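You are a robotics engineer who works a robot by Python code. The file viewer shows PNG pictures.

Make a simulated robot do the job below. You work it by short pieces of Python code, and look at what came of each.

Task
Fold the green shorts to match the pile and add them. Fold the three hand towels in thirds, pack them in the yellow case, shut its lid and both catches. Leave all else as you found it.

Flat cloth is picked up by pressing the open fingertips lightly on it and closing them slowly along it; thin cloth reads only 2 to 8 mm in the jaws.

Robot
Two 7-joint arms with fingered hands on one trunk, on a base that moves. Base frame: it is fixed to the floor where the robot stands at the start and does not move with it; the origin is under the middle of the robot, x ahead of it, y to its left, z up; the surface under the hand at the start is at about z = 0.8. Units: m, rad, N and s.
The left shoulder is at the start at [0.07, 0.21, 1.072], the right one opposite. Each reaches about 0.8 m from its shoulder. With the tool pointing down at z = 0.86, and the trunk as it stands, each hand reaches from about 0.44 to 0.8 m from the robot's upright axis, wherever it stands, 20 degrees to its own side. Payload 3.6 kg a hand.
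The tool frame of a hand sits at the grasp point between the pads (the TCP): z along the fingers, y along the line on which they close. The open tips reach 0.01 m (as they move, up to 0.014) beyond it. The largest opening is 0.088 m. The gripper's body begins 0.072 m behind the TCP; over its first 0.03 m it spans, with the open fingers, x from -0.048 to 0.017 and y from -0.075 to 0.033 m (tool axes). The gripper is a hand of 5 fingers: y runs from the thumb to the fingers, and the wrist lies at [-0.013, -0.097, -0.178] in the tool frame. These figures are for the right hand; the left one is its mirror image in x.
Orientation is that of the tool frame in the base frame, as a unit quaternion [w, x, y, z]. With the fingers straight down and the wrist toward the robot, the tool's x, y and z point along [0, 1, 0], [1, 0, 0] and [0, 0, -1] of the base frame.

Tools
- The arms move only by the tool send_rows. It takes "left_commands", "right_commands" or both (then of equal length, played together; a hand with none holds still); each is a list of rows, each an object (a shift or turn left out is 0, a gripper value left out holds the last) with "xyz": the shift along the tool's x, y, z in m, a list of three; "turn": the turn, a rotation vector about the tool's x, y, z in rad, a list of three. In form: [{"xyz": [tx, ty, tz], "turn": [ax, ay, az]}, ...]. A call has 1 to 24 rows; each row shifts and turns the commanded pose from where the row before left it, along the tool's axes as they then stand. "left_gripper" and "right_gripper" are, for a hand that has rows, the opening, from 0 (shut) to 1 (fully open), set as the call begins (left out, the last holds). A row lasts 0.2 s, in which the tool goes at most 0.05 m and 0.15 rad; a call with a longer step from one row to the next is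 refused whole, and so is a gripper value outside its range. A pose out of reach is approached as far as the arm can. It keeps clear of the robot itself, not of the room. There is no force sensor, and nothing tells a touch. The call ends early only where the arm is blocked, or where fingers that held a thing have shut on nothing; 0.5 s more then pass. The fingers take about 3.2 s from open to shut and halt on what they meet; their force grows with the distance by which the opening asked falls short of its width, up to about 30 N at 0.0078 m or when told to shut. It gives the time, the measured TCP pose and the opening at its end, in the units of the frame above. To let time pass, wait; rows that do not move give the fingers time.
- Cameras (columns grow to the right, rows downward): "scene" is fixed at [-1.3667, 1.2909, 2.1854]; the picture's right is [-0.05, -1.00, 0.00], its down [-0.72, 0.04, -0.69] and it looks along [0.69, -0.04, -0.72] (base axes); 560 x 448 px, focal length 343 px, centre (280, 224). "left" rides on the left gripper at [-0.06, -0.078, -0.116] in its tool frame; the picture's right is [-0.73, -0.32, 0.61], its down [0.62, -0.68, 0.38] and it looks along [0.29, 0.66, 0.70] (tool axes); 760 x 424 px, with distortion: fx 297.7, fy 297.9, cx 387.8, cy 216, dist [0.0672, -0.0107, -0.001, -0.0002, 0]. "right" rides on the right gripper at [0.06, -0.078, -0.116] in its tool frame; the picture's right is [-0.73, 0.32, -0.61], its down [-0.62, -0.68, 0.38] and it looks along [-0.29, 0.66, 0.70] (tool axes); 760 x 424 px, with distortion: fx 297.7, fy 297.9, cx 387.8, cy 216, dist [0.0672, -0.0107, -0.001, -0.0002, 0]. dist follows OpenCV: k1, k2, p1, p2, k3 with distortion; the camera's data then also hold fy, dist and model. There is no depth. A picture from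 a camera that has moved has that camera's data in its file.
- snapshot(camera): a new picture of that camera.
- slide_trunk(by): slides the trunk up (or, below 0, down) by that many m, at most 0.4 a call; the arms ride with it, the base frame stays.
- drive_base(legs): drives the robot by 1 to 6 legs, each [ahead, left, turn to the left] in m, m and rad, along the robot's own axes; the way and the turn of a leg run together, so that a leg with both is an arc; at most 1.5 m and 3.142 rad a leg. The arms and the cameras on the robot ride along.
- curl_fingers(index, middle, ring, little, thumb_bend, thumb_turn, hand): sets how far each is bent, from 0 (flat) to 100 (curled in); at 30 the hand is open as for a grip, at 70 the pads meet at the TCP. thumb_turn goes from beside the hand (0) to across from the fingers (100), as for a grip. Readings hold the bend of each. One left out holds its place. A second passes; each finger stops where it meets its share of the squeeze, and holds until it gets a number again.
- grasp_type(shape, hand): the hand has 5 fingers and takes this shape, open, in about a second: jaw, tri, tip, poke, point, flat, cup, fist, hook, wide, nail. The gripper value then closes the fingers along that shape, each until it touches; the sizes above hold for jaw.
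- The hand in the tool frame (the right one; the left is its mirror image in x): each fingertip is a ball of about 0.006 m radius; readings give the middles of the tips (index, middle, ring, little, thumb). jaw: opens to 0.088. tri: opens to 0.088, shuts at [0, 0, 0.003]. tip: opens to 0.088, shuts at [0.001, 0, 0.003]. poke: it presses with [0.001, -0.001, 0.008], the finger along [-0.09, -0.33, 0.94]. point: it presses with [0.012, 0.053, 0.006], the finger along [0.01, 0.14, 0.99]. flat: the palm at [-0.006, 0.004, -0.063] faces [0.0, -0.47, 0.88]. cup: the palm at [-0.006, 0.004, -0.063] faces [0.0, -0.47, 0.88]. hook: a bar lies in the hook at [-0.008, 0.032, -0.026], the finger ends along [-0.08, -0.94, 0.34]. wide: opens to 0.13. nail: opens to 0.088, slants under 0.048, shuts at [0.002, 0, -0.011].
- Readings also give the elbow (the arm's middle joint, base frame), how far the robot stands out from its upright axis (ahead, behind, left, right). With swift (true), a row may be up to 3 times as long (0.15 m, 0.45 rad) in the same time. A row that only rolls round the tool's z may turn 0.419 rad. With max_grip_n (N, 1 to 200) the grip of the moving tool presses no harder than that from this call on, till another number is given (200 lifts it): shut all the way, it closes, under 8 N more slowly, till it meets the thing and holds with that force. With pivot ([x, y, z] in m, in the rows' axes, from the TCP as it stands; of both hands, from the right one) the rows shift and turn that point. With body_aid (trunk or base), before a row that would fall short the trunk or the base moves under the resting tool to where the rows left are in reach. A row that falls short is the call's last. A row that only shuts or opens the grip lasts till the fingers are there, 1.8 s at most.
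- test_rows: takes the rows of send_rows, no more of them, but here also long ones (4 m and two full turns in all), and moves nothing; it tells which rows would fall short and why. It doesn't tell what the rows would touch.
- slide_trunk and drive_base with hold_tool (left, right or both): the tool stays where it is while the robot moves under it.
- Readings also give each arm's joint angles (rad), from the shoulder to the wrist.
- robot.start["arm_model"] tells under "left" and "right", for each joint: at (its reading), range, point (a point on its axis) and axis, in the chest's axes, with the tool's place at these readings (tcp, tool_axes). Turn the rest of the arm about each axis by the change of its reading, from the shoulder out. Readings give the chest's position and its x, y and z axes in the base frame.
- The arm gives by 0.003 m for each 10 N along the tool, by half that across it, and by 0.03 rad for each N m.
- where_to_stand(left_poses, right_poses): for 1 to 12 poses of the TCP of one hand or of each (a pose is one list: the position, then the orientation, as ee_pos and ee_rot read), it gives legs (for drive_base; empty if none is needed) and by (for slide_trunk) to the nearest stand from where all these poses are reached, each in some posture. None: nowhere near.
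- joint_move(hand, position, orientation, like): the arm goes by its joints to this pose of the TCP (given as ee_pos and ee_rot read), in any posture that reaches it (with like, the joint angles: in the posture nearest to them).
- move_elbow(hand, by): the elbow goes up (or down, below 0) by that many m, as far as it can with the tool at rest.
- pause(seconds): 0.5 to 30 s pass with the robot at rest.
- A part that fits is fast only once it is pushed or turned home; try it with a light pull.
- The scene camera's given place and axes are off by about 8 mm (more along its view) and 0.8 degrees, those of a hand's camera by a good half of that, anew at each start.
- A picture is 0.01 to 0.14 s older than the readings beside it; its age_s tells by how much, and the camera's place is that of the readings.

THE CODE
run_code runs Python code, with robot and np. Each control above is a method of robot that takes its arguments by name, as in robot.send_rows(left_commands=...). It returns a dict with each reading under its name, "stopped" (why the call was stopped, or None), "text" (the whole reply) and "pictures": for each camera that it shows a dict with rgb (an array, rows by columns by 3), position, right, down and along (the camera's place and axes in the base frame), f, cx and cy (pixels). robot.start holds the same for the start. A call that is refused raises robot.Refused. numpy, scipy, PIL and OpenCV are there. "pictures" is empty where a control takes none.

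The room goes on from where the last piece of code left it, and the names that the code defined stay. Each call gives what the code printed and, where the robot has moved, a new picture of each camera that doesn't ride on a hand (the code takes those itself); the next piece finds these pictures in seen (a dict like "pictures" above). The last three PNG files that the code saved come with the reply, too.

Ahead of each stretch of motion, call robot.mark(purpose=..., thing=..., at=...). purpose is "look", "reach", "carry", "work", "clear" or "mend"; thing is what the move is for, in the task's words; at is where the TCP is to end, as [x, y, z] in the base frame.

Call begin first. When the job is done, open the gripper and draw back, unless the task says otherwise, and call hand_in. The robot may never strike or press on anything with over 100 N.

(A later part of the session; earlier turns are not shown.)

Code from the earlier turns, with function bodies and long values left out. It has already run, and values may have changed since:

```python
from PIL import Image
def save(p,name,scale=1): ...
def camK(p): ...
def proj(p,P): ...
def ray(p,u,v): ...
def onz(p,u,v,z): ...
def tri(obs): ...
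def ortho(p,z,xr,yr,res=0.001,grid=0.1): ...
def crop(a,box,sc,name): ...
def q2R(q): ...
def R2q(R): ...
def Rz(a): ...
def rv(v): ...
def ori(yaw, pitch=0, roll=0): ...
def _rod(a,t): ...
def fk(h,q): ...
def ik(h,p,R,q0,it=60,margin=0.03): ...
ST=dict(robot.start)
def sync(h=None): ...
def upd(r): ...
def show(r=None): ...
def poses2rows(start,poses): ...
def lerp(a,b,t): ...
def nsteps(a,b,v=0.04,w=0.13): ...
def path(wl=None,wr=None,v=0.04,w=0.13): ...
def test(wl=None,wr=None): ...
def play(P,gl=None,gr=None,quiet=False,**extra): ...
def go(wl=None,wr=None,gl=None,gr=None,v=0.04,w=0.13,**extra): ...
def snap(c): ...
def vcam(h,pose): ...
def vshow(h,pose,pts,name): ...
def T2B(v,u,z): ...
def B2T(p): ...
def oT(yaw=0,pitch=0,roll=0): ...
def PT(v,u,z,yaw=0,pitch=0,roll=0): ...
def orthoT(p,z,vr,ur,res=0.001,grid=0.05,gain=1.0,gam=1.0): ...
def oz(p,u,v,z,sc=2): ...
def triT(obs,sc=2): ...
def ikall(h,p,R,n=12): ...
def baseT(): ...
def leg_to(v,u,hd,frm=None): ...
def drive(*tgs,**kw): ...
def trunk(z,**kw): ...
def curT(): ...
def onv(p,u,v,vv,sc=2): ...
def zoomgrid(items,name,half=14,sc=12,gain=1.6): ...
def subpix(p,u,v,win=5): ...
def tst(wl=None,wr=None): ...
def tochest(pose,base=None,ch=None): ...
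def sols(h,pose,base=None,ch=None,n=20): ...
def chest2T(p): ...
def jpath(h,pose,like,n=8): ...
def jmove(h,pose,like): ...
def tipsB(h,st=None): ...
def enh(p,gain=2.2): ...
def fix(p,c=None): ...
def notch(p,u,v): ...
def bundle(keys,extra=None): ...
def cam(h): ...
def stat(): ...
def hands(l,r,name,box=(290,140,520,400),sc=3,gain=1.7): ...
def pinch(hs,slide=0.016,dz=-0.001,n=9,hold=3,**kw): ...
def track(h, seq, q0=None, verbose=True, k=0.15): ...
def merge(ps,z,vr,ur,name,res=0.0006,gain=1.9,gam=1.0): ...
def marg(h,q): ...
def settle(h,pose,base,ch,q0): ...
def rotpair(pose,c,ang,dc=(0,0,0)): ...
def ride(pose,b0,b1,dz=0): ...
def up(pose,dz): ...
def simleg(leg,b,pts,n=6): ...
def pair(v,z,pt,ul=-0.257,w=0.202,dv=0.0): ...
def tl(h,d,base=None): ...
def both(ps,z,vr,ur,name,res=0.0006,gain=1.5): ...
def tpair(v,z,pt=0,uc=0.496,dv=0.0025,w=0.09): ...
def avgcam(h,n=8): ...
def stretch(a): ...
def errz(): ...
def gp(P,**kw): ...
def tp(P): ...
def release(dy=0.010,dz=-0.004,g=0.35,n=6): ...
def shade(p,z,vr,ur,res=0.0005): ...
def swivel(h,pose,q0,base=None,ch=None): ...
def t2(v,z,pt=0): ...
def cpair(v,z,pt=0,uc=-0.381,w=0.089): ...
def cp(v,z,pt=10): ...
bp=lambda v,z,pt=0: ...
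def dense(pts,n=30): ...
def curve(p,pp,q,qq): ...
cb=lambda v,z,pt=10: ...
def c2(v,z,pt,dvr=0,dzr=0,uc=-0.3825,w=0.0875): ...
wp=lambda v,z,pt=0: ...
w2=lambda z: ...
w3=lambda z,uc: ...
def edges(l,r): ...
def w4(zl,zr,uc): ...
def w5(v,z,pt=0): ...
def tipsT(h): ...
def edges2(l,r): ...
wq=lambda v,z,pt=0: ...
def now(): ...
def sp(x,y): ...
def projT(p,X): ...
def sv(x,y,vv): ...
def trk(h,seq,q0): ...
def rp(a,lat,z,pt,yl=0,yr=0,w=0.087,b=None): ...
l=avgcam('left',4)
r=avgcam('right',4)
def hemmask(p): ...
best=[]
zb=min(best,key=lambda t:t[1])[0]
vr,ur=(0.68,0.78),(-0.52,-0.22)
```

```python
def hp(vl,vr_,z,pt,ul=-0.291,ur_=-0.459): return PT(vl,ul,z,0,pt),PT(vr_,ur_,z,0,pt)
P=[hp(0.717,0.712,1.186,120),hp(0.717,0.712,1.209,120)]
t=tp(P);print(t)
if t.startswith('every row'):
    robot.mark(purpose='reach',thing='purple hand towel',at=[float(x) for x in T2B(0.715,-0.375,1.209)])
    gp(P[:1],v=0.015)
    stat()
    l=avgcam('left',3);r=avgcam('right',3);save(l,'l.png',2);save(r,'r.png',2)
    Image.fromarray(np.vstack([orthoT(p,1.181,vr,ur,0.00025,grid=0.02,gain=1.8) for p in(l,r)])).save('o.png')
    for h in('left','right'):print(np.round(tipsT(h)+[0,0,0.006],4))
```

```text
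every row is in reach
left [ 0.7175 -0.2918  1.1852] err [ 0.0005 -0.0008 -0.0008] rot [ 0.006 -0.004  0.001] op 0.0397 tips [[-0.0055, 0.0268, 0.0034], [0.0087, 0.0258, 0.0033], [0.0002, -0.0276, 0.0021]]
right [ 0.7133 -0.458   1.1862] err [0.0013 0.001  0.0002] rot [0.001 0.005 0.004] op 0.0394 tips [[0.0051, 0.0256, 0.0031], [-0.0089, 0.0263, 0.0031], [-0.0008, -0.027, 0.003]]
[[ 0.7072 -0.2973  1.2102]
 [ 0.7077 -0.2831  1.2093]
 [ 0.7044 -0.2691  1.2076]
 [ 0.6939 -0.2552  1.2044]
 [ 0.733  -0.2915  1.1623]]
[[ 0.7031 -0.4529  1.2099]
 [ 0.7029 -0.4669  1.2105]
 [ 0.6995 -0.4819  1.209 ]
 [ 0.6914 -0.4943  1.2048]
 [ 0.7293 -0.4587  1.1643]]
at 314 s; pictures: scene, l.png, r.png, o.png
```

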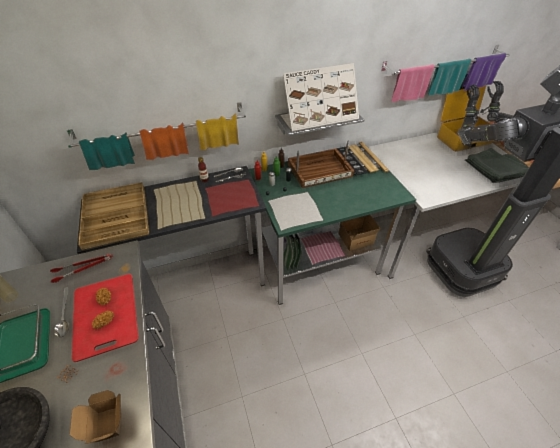

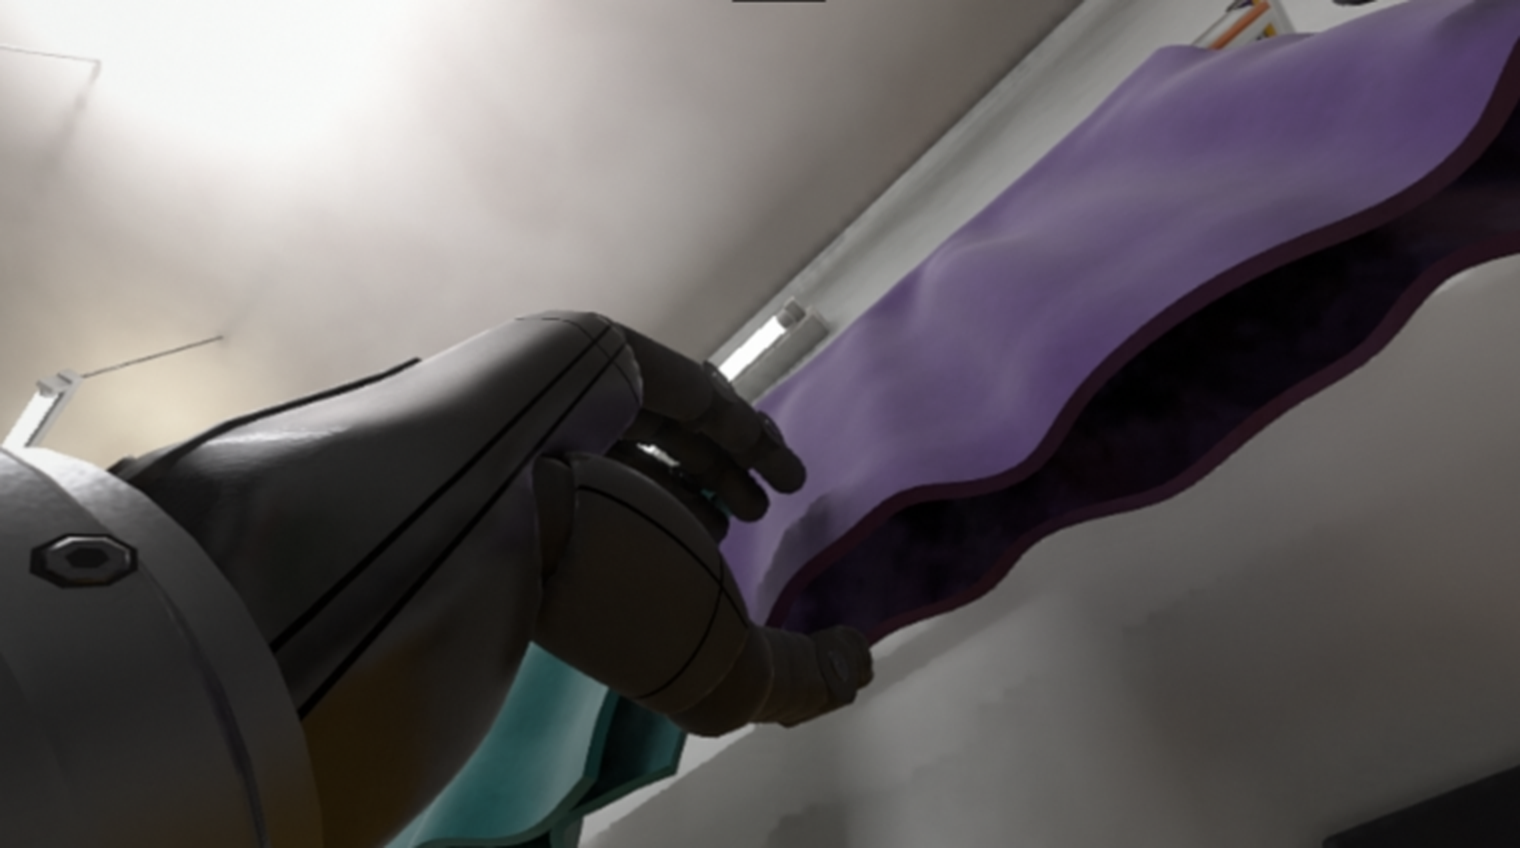

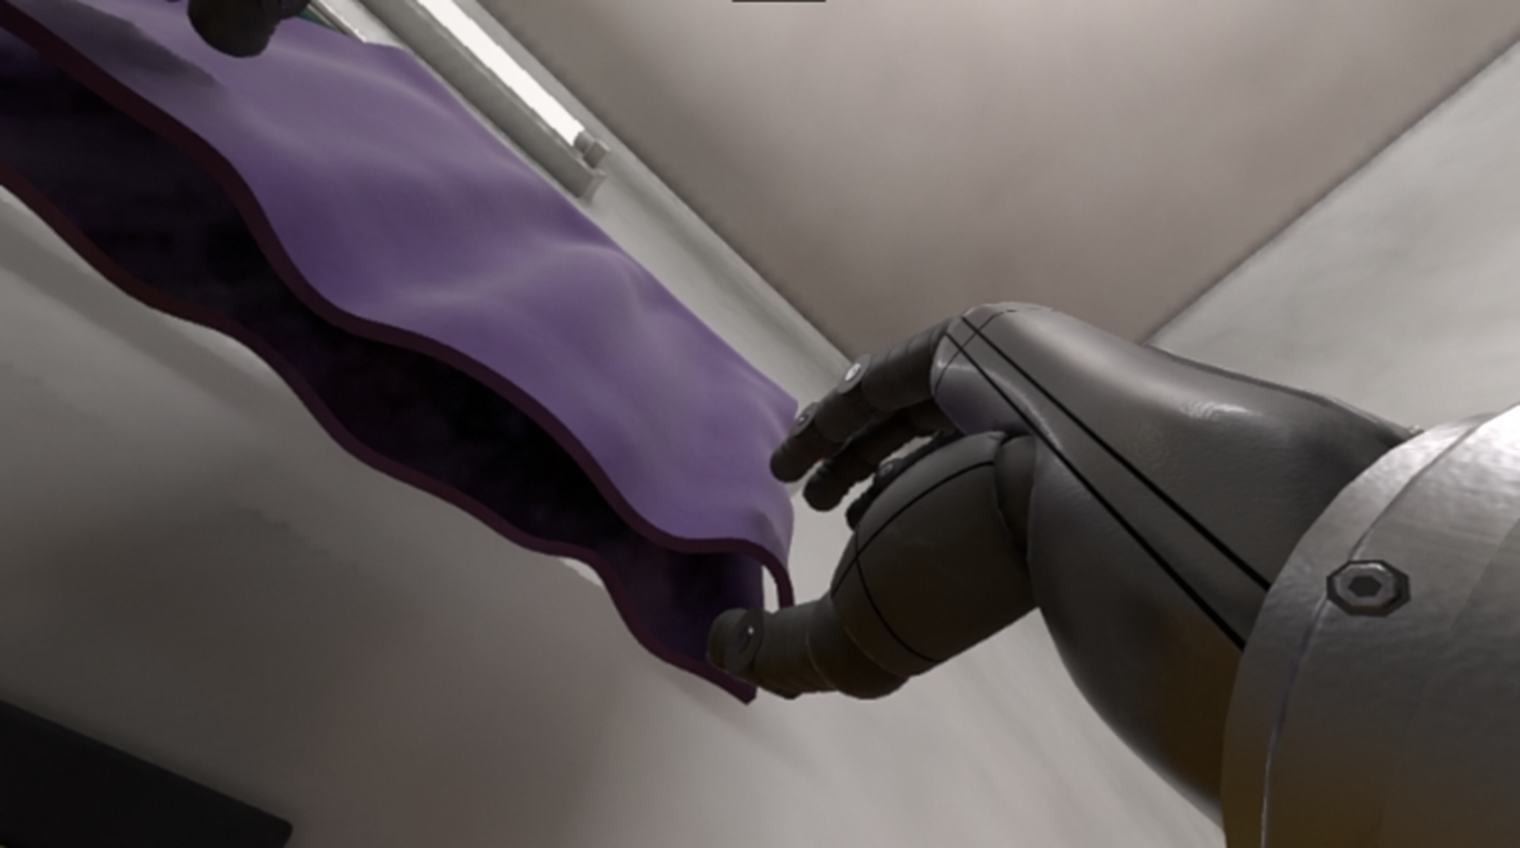

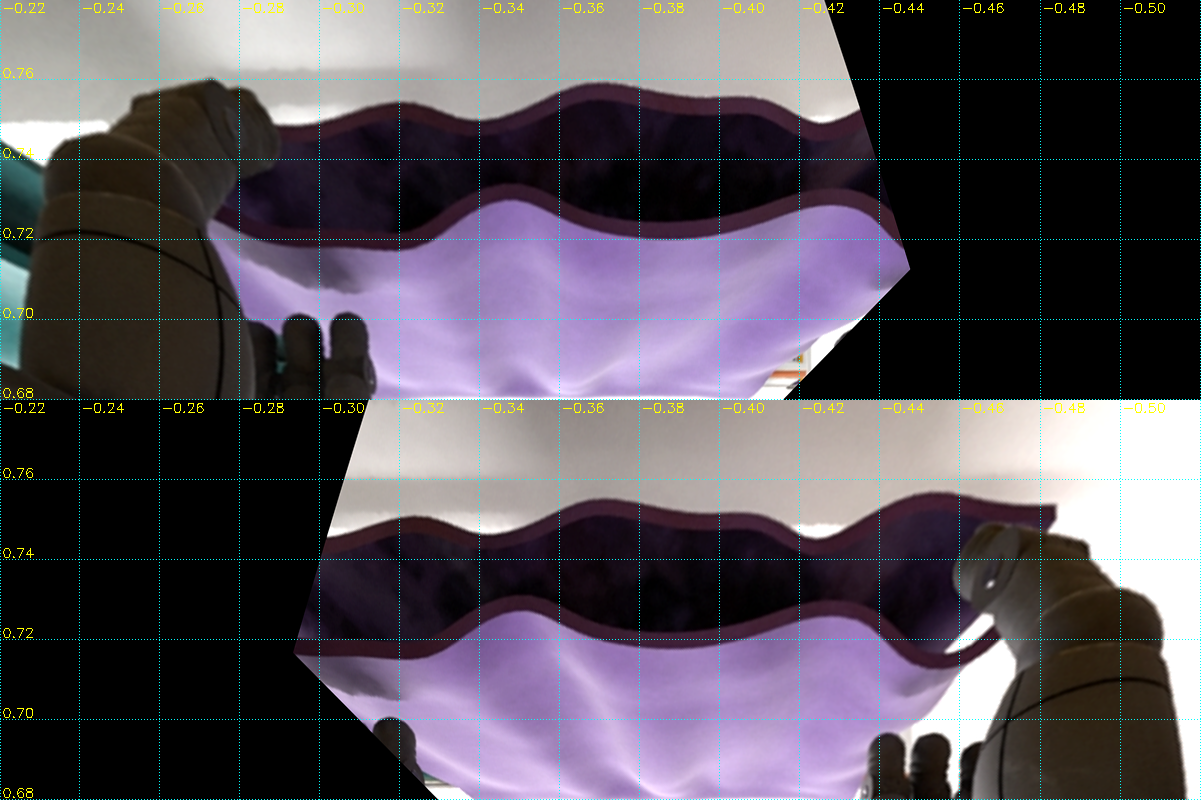

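```python
gp([hp(0.717,0.712,1.209,120)],v=0.006)
stat()
l=avgcam('left',3);r=avgcam('right',3)
for p,n in((l,'l.png'),(r,'r.png')): Image.fromarray(enh(p,1.5)).resize((1520,848),Image.LANCZOS).save(n)
Image.fromarray(np.vstack([orthoT(p,1.181,vr,ur,0.00025,grid=0.02,gain=1.8) for p in(l,r)])).save('o.png')
```

```text
left [ 0.7175 -0.2914  1.2087] err [ 0.0005 -0.0004 -0.0003] rot [ 0.006 -0.004  0.001] op 0.0397 tips [[-0.0055, 0.0268, 0.0034], [0.0087, 0.0258, 0.0033], [0.0002, -0.0276, 0.0021]]
right [ 0.713  -0.4583  1.2092] err [0.001  0.0007 0.0002] rot [0.001 0.005 0.004] op 0.0394 tips [[0.0051, 0.0256, 0.0031], [-0.0089, 0.0263, 0.0031], [-0.0008, -0.027, 0.003]]
at 316 s; pictures: scene, l.png, r.png, o.png
```

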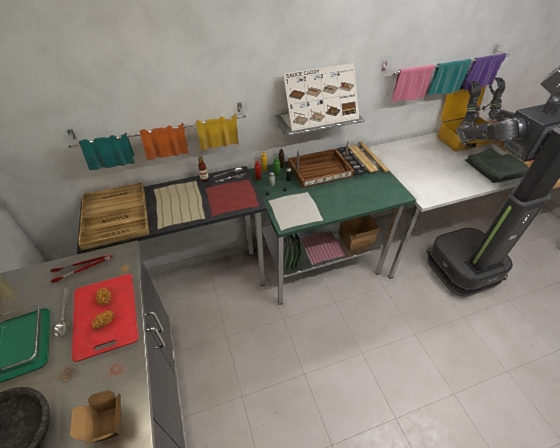

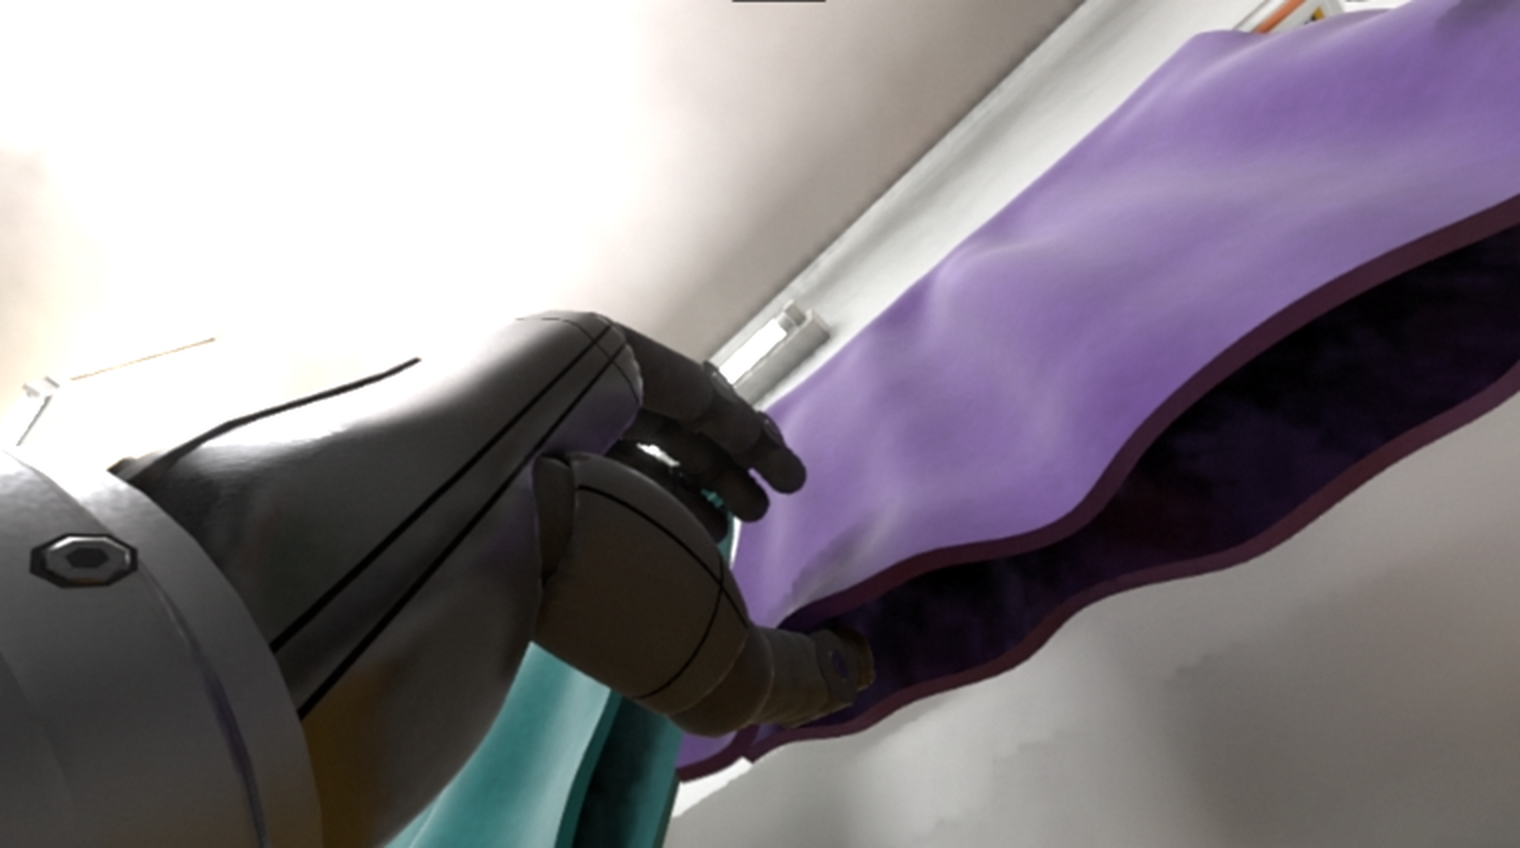

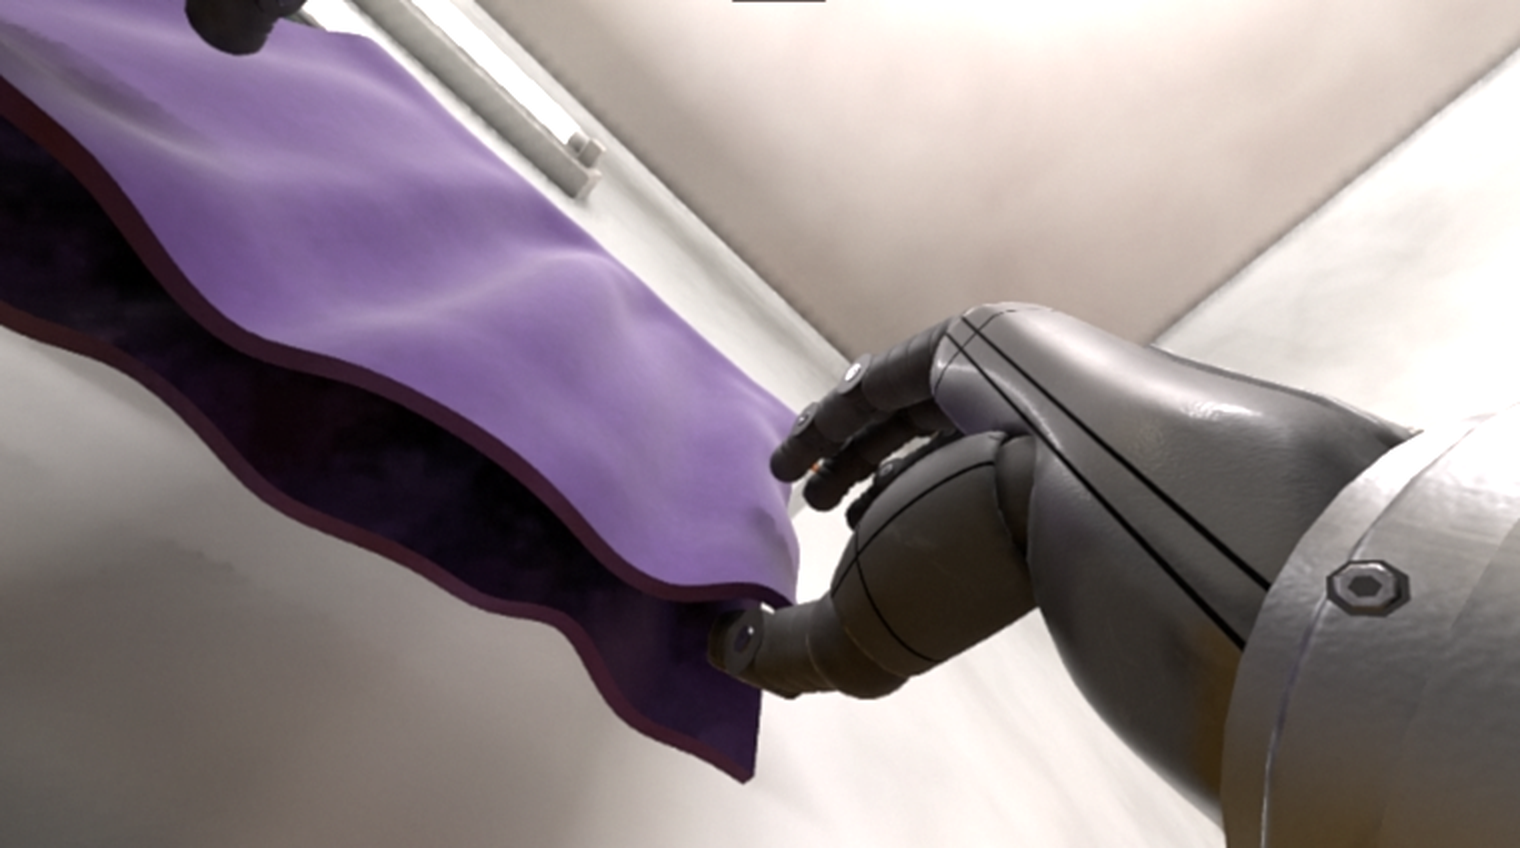

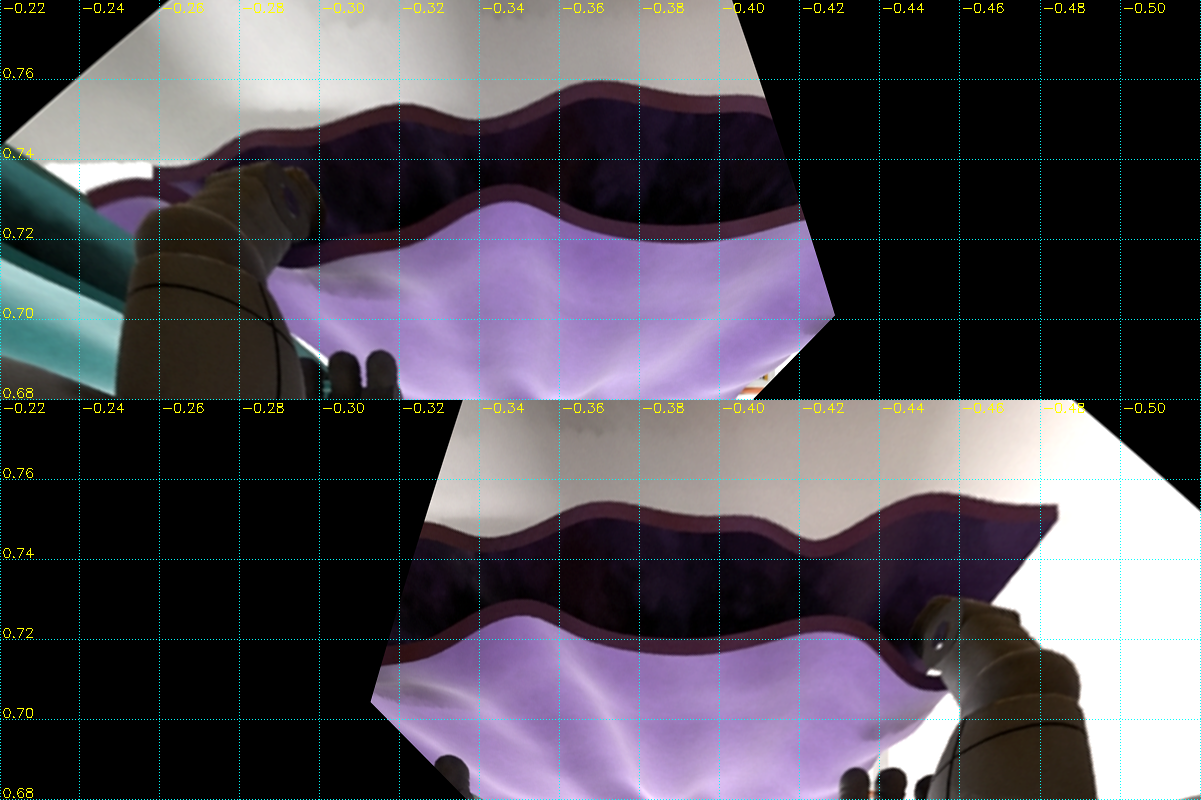

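```python
robot.mark(purpose='reach',thing='purple hand towel',at=[float(x) for x in T2B(0.715,-0.375,1.209)])
a,b=hp(0.717,0.712,1.209,120);a2,b2=hp(0.719,0.714,1.206,120)
P={'left':[lerp(a,a2,min(1,(k+1)/7)) for k in range(11)],'right':[lerp(b,b2,min(1,(k+1)/7)) for k in range(11)]}
play(P,0.0,0.0,quiet=True,max_grip_n=14)
stat();print(ST['left_fingertips'],ST['right_fingertips'])
l=avgcam('left',3);r=avgcam('right',3)
for p,n in((l,'l.png'),(r,'r.png')): Image.fromarray(enh(p,1.5)).resize((1520,848),Image.LANCZOS).save(n)
hands(l,r,'h.png',box=(330,210,460,350),sc=6,gain=2.2)
```

```text
left [ 0.7195 -0.2914  1.206 ] err [ 0.0005 -0.0004  0.    ] rot [ 0.006 -0.002  0.001] op 0.0 tips [[-0.0068, 0.0017, 0.0027], [0.0087, 0.0, 0.004], [0.0002, -0.0088, 0.0031]]
right [ 0.7148 -0.4583  1.2068] err [0.0008 0.0007 0.0008] rot [0.001 0.005 0.004] op 0.0 tips [[0.0011, 0.0054, 0.004], [-0.01, 0.0037, 0.0042], [-0.0029, -0.0068, 0.0032]]
[[-0.0068, 0.0017, 0.0027], [0.0087, 0.0, 0.004], [0.0236, -0.0022, 0.0002], [0.0344, -0.0003, -0.0102], [0.0002, -0.0088, 0.0031]] [[0.0011, 0.0054, 0.004], [-0.01, 0.0037, 0.0042], [-0.0227, -0.0004, 0.0002], [-0.0362, -0.0001, -0.0104], [-0.0029, -0.0068, 0.0032]]
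at 321 s; pictures: scene, l.png, r.png, h.png
```

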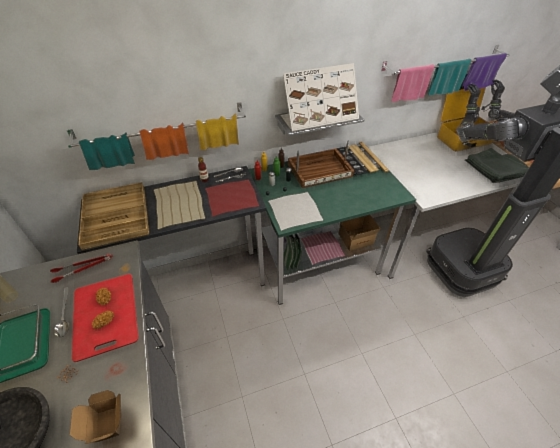

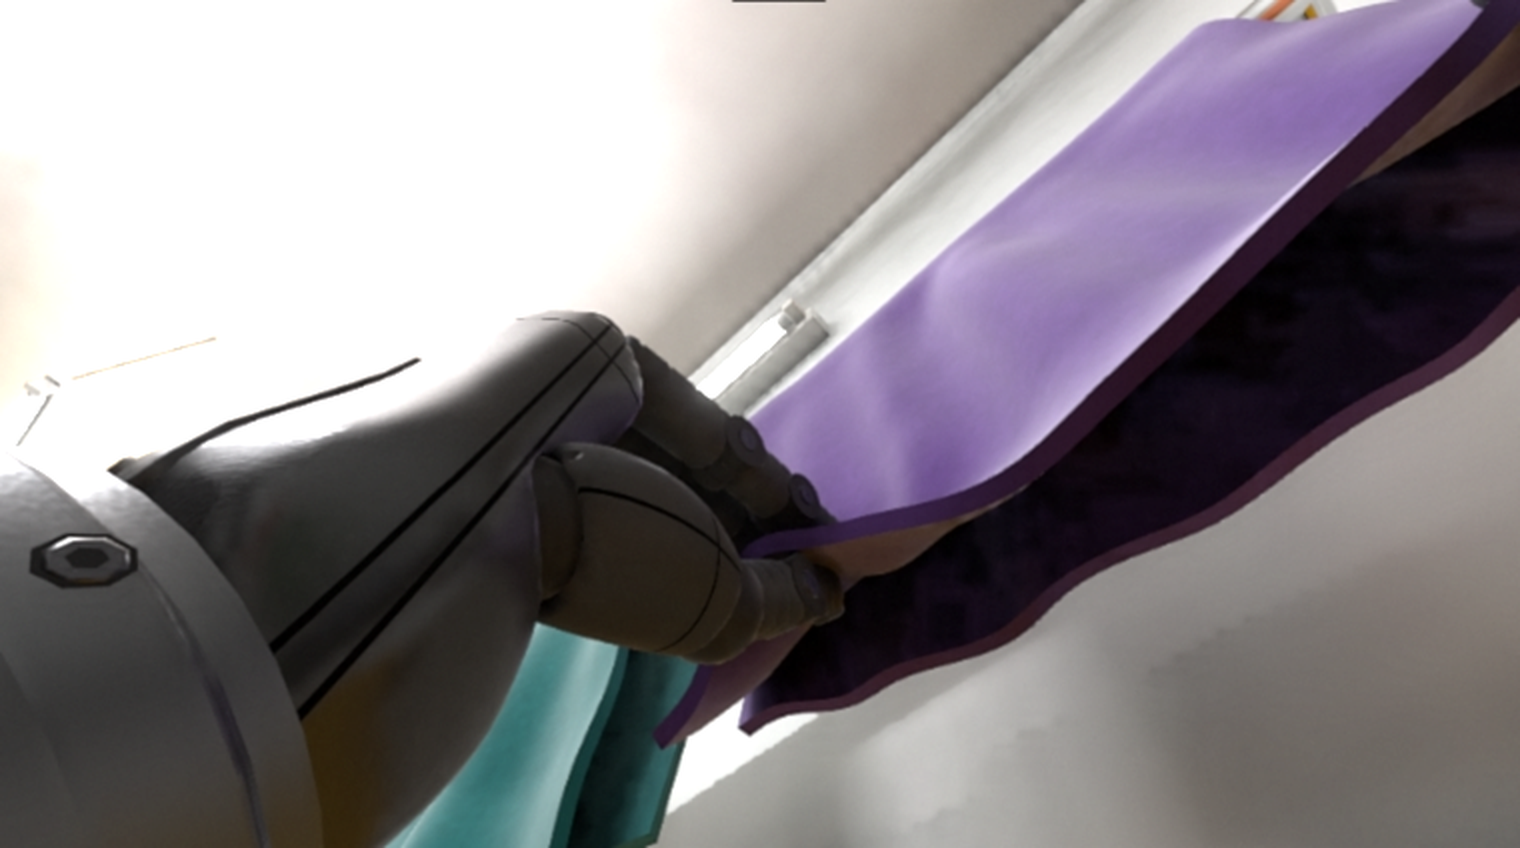

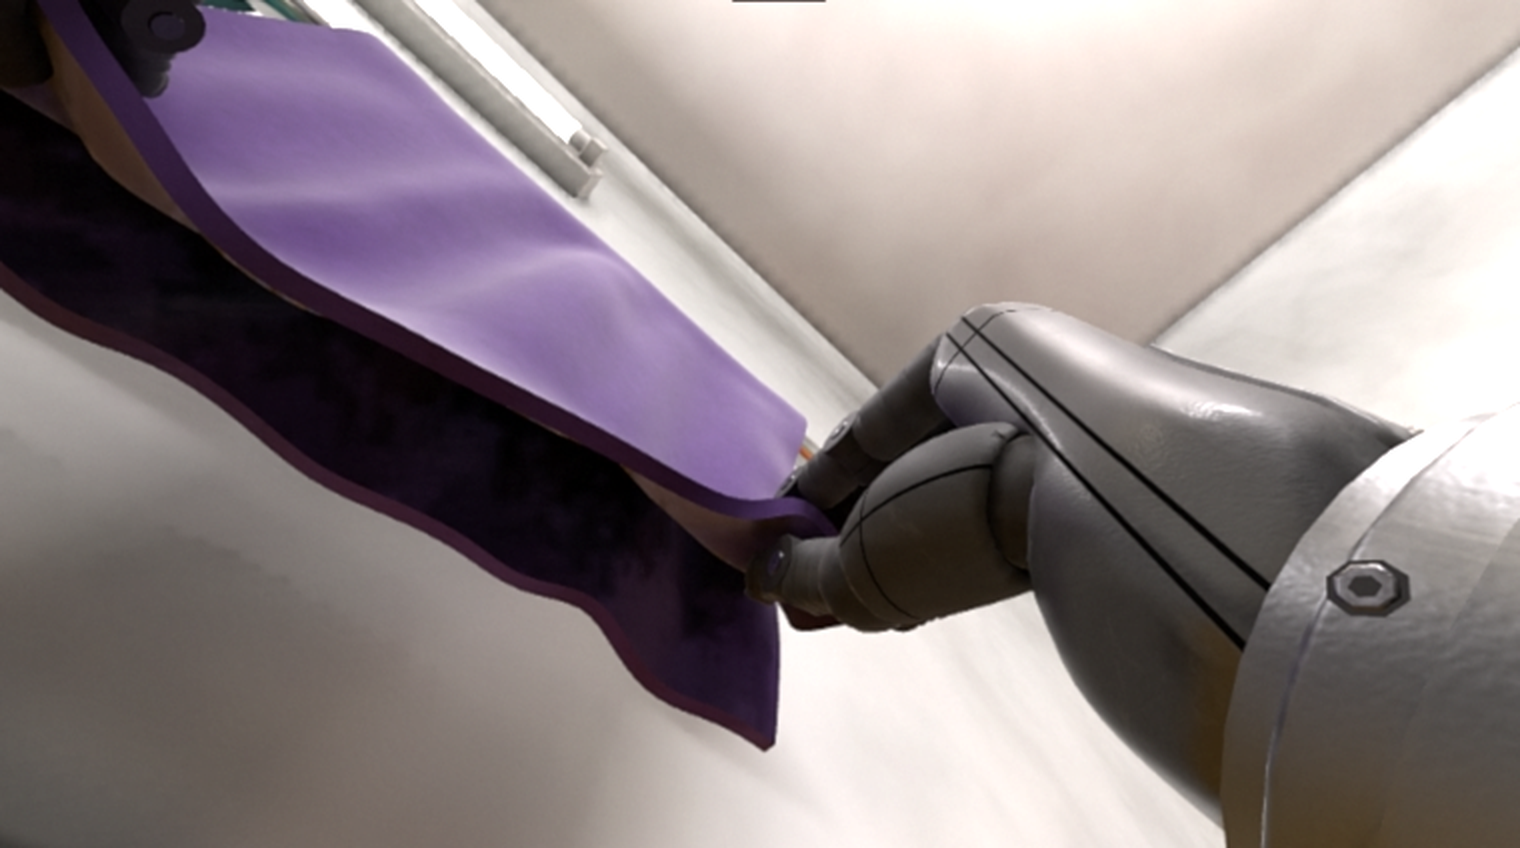

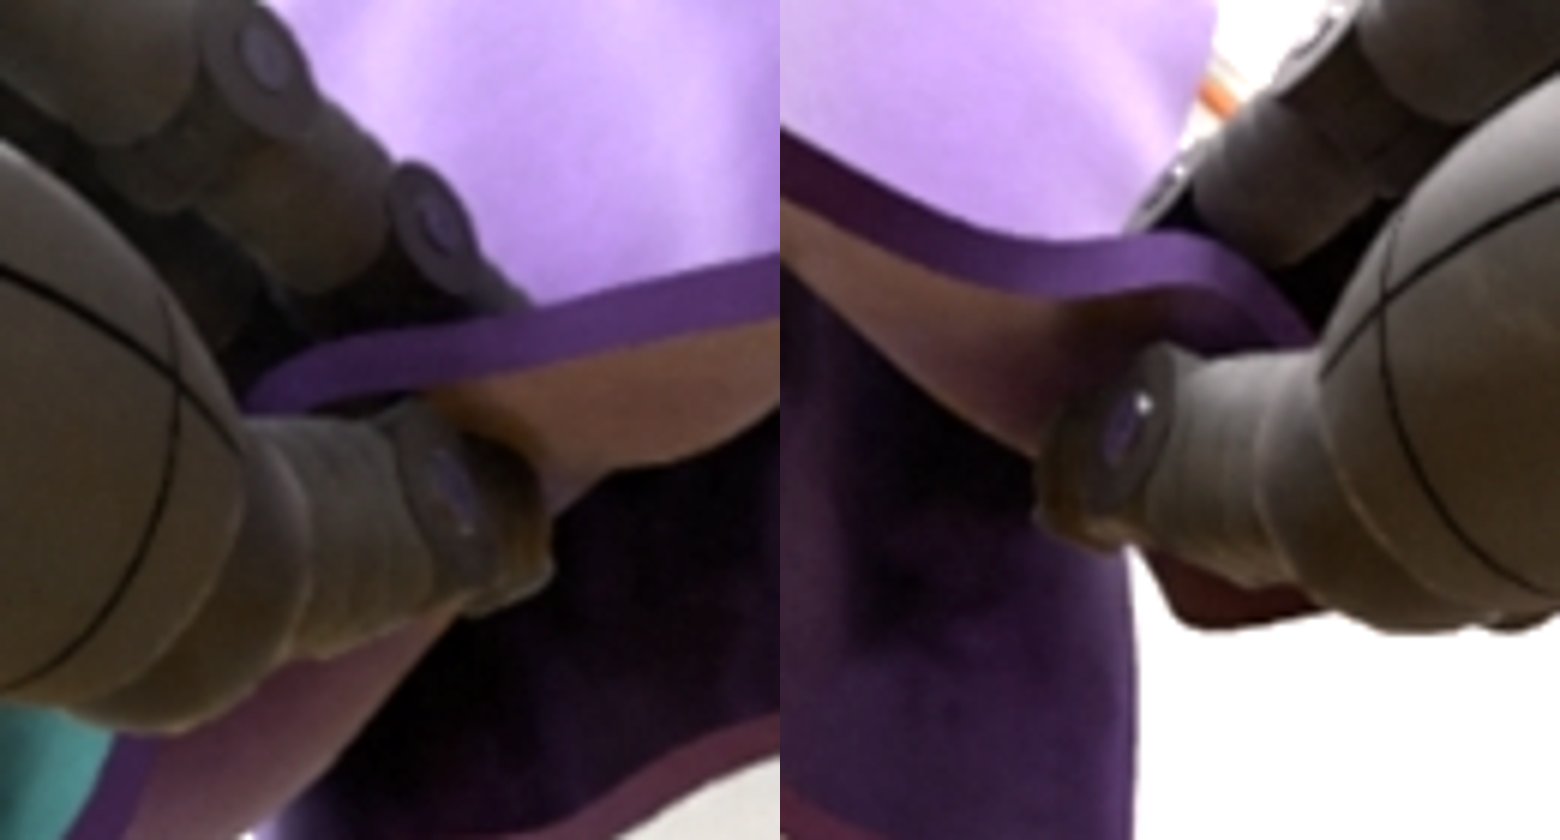

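```python
def pp(v,z,pt,uc,w=0.084): return PT(v,uc+w,z,0,pt),PT(v,uc-w,z,0,pt)
P1=[pp(0.69,1.235,115,-0.375),pp(0.665,1.30,105,-0.375)]
print(tp(P1))
B0=tuple(baseT());ch=ST['chest position'][2];B1=(-0.14,-0.02,0)
for h,i in(('left',0),('right',1)):
    q,_=track(h,[(p[i],None,None) for p in P1])
    S=[pp(0.436,1.30,105,-0.165),pp(0.52,1.27,92,-0.05),pp(0.62,1.21,60,-0.02),pp(0.655,1.15,48,-0.02),pp(0.57,1.07,35,-0.02),pp(0.47,0.99,22,-0.02),pp(0.385,0.925,12,-0.02),pp(0.44,0.89,3,-0.02),pp(0.50,0.82,-12,-0.02)]
    track(h,[(p[i],B1,ch) for p in S],q)
```

```text
every row is in reach
   left [ 0.88  0.04 -1.12  1.3  -1.9  -1.21  1.99] err 0.000 elbow [ 0.31  0.19 -0.18]
   left [ 0.82  0.02 -0.94  1.66 -1.62 -0.94  1.55] err 0.000 elbow [ 0.3   0.19 -0.2 ]
   left [ 0.82  0.01 -0.95  1.64 -1.63 -0.95  1.56] err 0.000 elbow [ 0.3   0.19 -0.2 ]
   left [ 0.81  0.23 -0.75  1.66 -1.29 -0.75  1.54] err 0.000 elbow [ 0.3   0.26 -0.19]
   left [ 1.04  0.23 -0.75  1.35 -0.41 -0.76  1.04] err 0.000 elbow [ 0.34  0.26 -0.13]
   left [ 1.12  0.17 -0.79  1.07 -0.22 -0.72  0.96] err 0.000 elbow [ 0.35  0.24 -0.11]
   left [ 0.92  0.3  -0.82  1.48 -0.06 -1.03  0.89] err 0.000 elbow [ 0.32  0.28 -0.16]
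   left [ 0.71  0.41 -0.85  1.79  0.02 -1.28  0.91] err 0.000 elbow [ 0.27  0.31 -0.21]
   left [ 0.55  0.48 -0.9   1.97  0.04 -1.41  0.98] err 0.000 elbow [ 0.23  0.33 -0.23]
   left [ 0.7   0.39 -0.92  1.61  0.25 -1.3   0.89] err 0.000 elbow [ 0.27  0.3  -0.21]
   left [ 0.93  0.13 -0.97  0.81  0.55 -1.08  0.61] err 0.000 elbow [ 0.32  0.22 -0.17]
   right [ 0.62  0.7  -0.74  1.68 -1.92 -1.05  2.4 ] err 0.000 elbow [ 0.23 -0.39 -0.19]
   right [ 0.57  0.77 -0.55  2.02 -1.45 -0.77  1.96] err 0.000 elbow [ 0.21 -0.41 -0.18]
   right [ 0.58  0.77 -0.56  2.   -1.46 -0.77  1.98] err 0.000 elbow [ 0.22 -0.41 -0.18]
   right [ 0.79  0.39 -0.72  1.73 -1.23 -0.72  1.6 ] err 0.000 elbow [ 0.29 -0.31 -0.19]
   right [ 1.07  0.25 -0.8   1.35 -0.41 -0.78  1.09] err 0.000 elbow [ 0.34 -0.27 -0.13]
   right [ 1.14  0.18 -0.85  1.07 -0.21 -0.73  1.01] err 0.000 elbow [ 0.35 -0.24 -0.11]
   right [ 0.95  0.32 -0.87  1.48 -0.04 -1.04  0.94] err 0.000 elbow [ 0.32 -0.29 -0.16]
   right [ 0.75  0.43 -0.9   1.79  0.04 -1.29  0.96] err 0.000 elbow [ 0.28 -0.32 -0.2 ]
   right [ 0.6   0.51 -0.97  1.96  0.06 -1.41  1.04] err 0.000 elbow [ 0.24 -0.34 -0.22]
   right [ 0.75  0.41 -0.99  1.6   0.28 -1.29  0.95] err 0.000 elbow [ 0.28 -0.31 -0.2 ]
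   right [ 0.96  0.14 -1.04  0.8   0.59 -1.06  0.64] err 0.000 elbow [ 0.33 -0.23 -0.16]
at 321 s; pictures: scene
```

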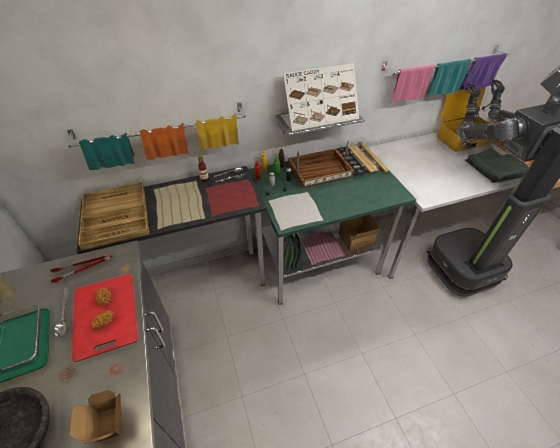

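```python
robot.mark(purpose='carry',thing='purple hand towel',at=[float(x) for x in T2B(0.44,-0.36,1.30)])
r_=gp(P1,v=0.02)
stat()
if not r_['stopped']:
    drive((-0.14,-0.21,0))
    stat()
l=avgcam('left',3);r=avgcam('right',3)
for p,n in((l,'l.png'),(r,'r.png')): Image.fromarray(enh(p,1.2)).resize((1520,848),Image.LANCZOS).save(n)
s=snap('scene');crop(s['rgb'],(380,30,560,200),6,'s.png')
```

```text
left [ 0.6657 -0.2916  1.2998] err [ 0.0007 -0.0006 -0.0002] rot [ 0.001 -0.001  0.004] op 0.0 tips [[-0.0068, 0.0017, 0.0027], [0.0087, 0.0, 0.004], [0.0002, -0.0088, 0.0031]]
right [ 0.6654 -0.4578  1.3   ] err [0.0004 0.0012 0.    ] rot [ 0.     0.002 -0.004] op 0.0 tips [[0.0011, 0.0054, 0.004], [-0.01, 0.0037, 0.0042], [-0.0028, -0.0079, 0.0026]]
legs [[-0.228  0.021 -0.007]] now [-0.1431 -0.2135 -0.1447] None
left [ 0.4351 -0.2755  1.2996] err [0. 0. 0.] rot [0. 0. 0.] op 0.0 tips [[-0.0068, 0.0017, 0.0027], [0.0087, 0.0, 0.004], [0.0002, -0.0088, 0.0031]]
right [ 0.4336 -0.4422  1.2998] err [0. 0. 0.] rot [0. 0. 0.] op 0.0 tips [[0.0011, 0.0054, 0.004], [-0.01, 0.0037, 0.0042], [-0.0028, -0.0079, 0.0026]]
at 330 s; pictures: scene, l.png, r.png, s.png
```

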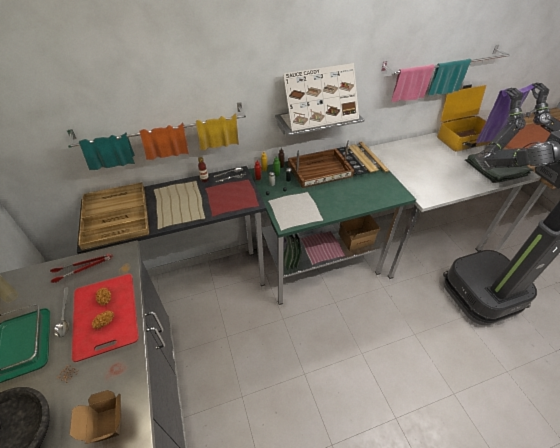

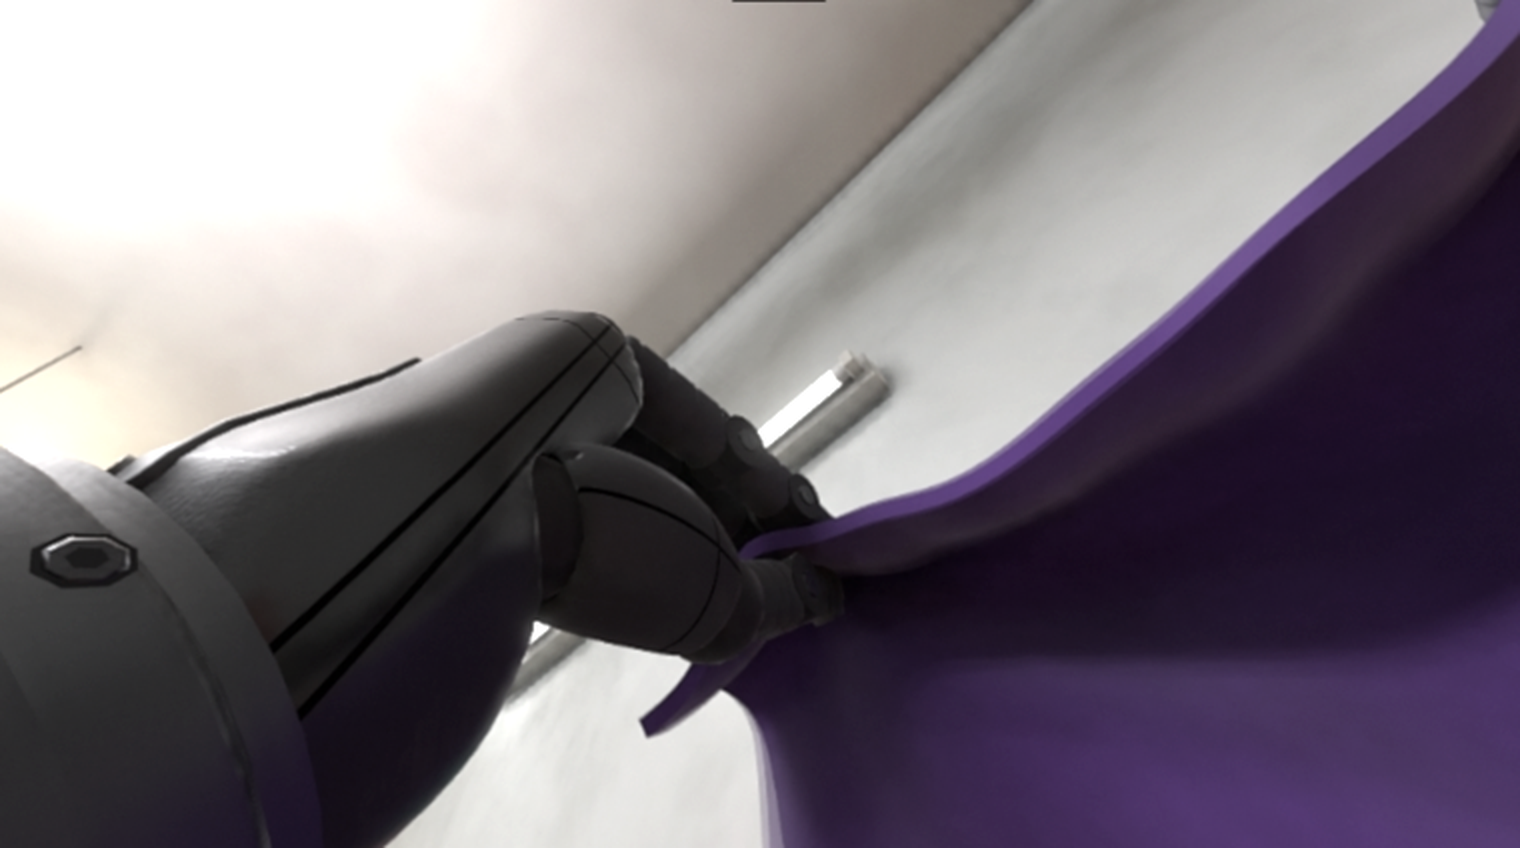

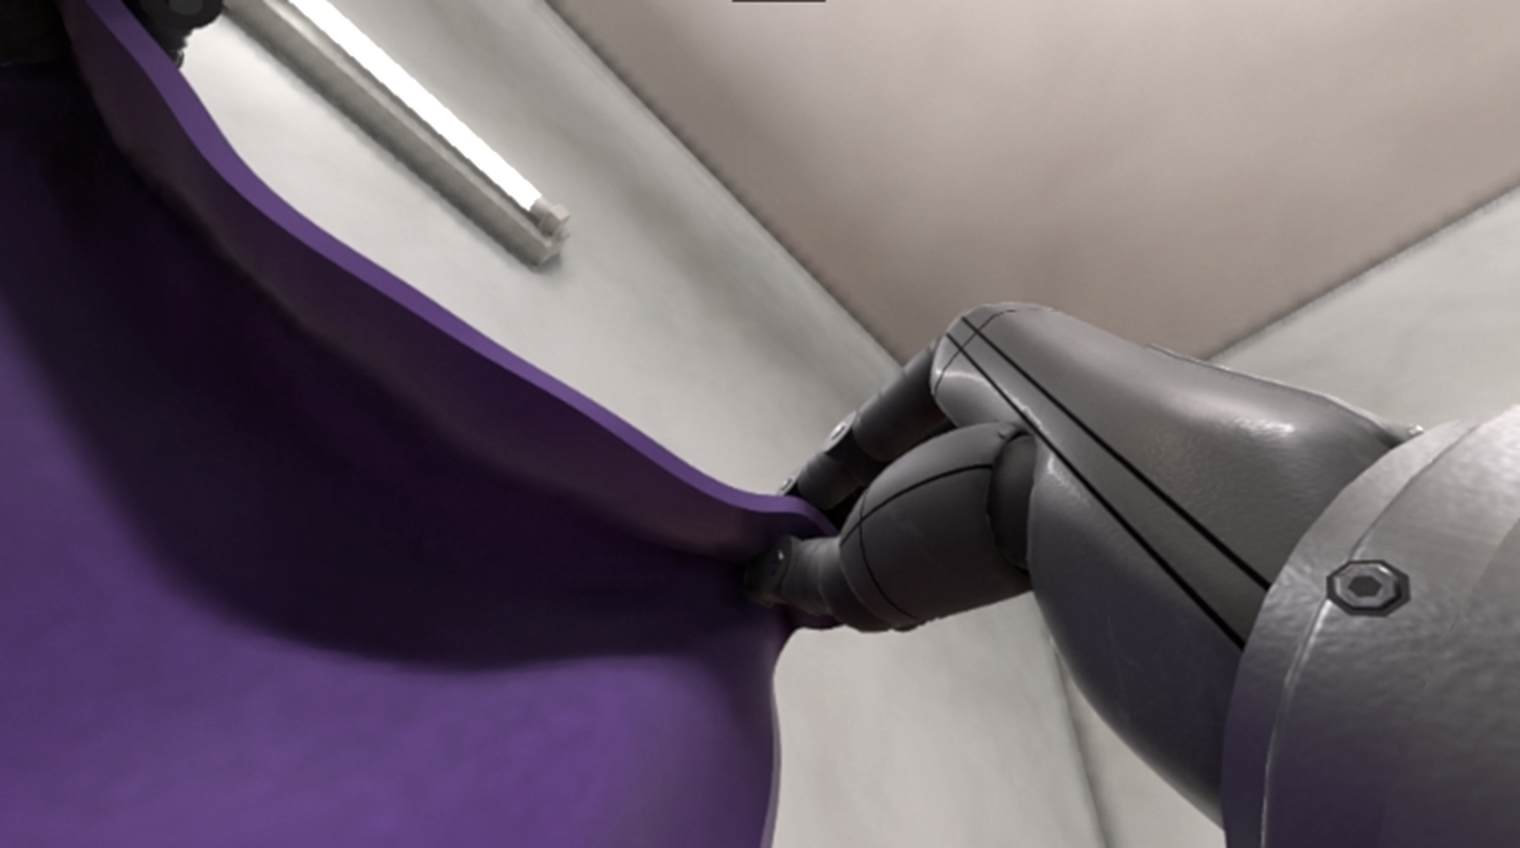

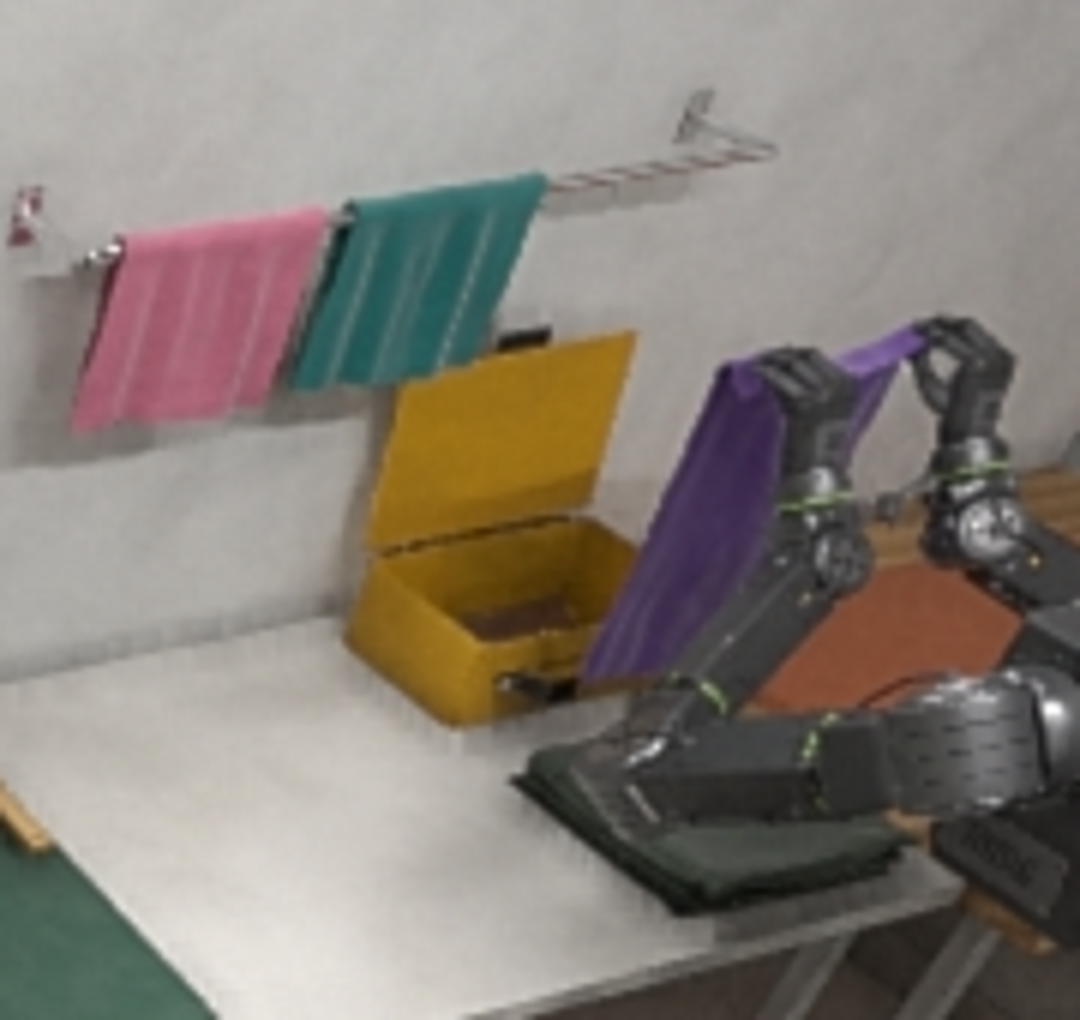

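```python
def s6(x,y,vv,box=(380,30),k=6): return onv(s,(box[0]+x/k)*2+7,(box[1]+y/k)*2-6,vv)
for vv in(0.44,0.455,0.47):print(vv,s6(583,680,vv),s6(722,368,vv))
print(projT(s,B2T(ST['left_ee_pos'])),projT(s,B2T(ST['right_ee_pos'])),(380+757/6,30+362/6),(380+918/6,30+325/6))
robot.mark(purpose='carry',thing='purple hand towel',at=[float(x) for x in T2B(0.44,-0.165,1.30)])
drive((-0.14,-0.02,0))
s=snap('scene');crop(s['rgb'],(360,30,540,200),6,'s.png')
```

```text
0.44 [ 0.44  -0.231  0.95 ] [ 0.44  -0.213  1.298]
0.455 [ 0.455 -0.25   0.937] [ 0.455 -0.232  1.288]
0.47 [ 0.47  -0.27   0.924] [ 0.47  -0.252  1.279]
[513.40841904  86.80511206] [536.40063777  82.83311235] (506.1666666666667, 90.33333333333334) (533.0, 84.16666666666666)
legs [[0.003 0.194 0.003]] now [-0.1423 -0.0208  0.0272] None
at 334 s; pictures: scene, s.png
```

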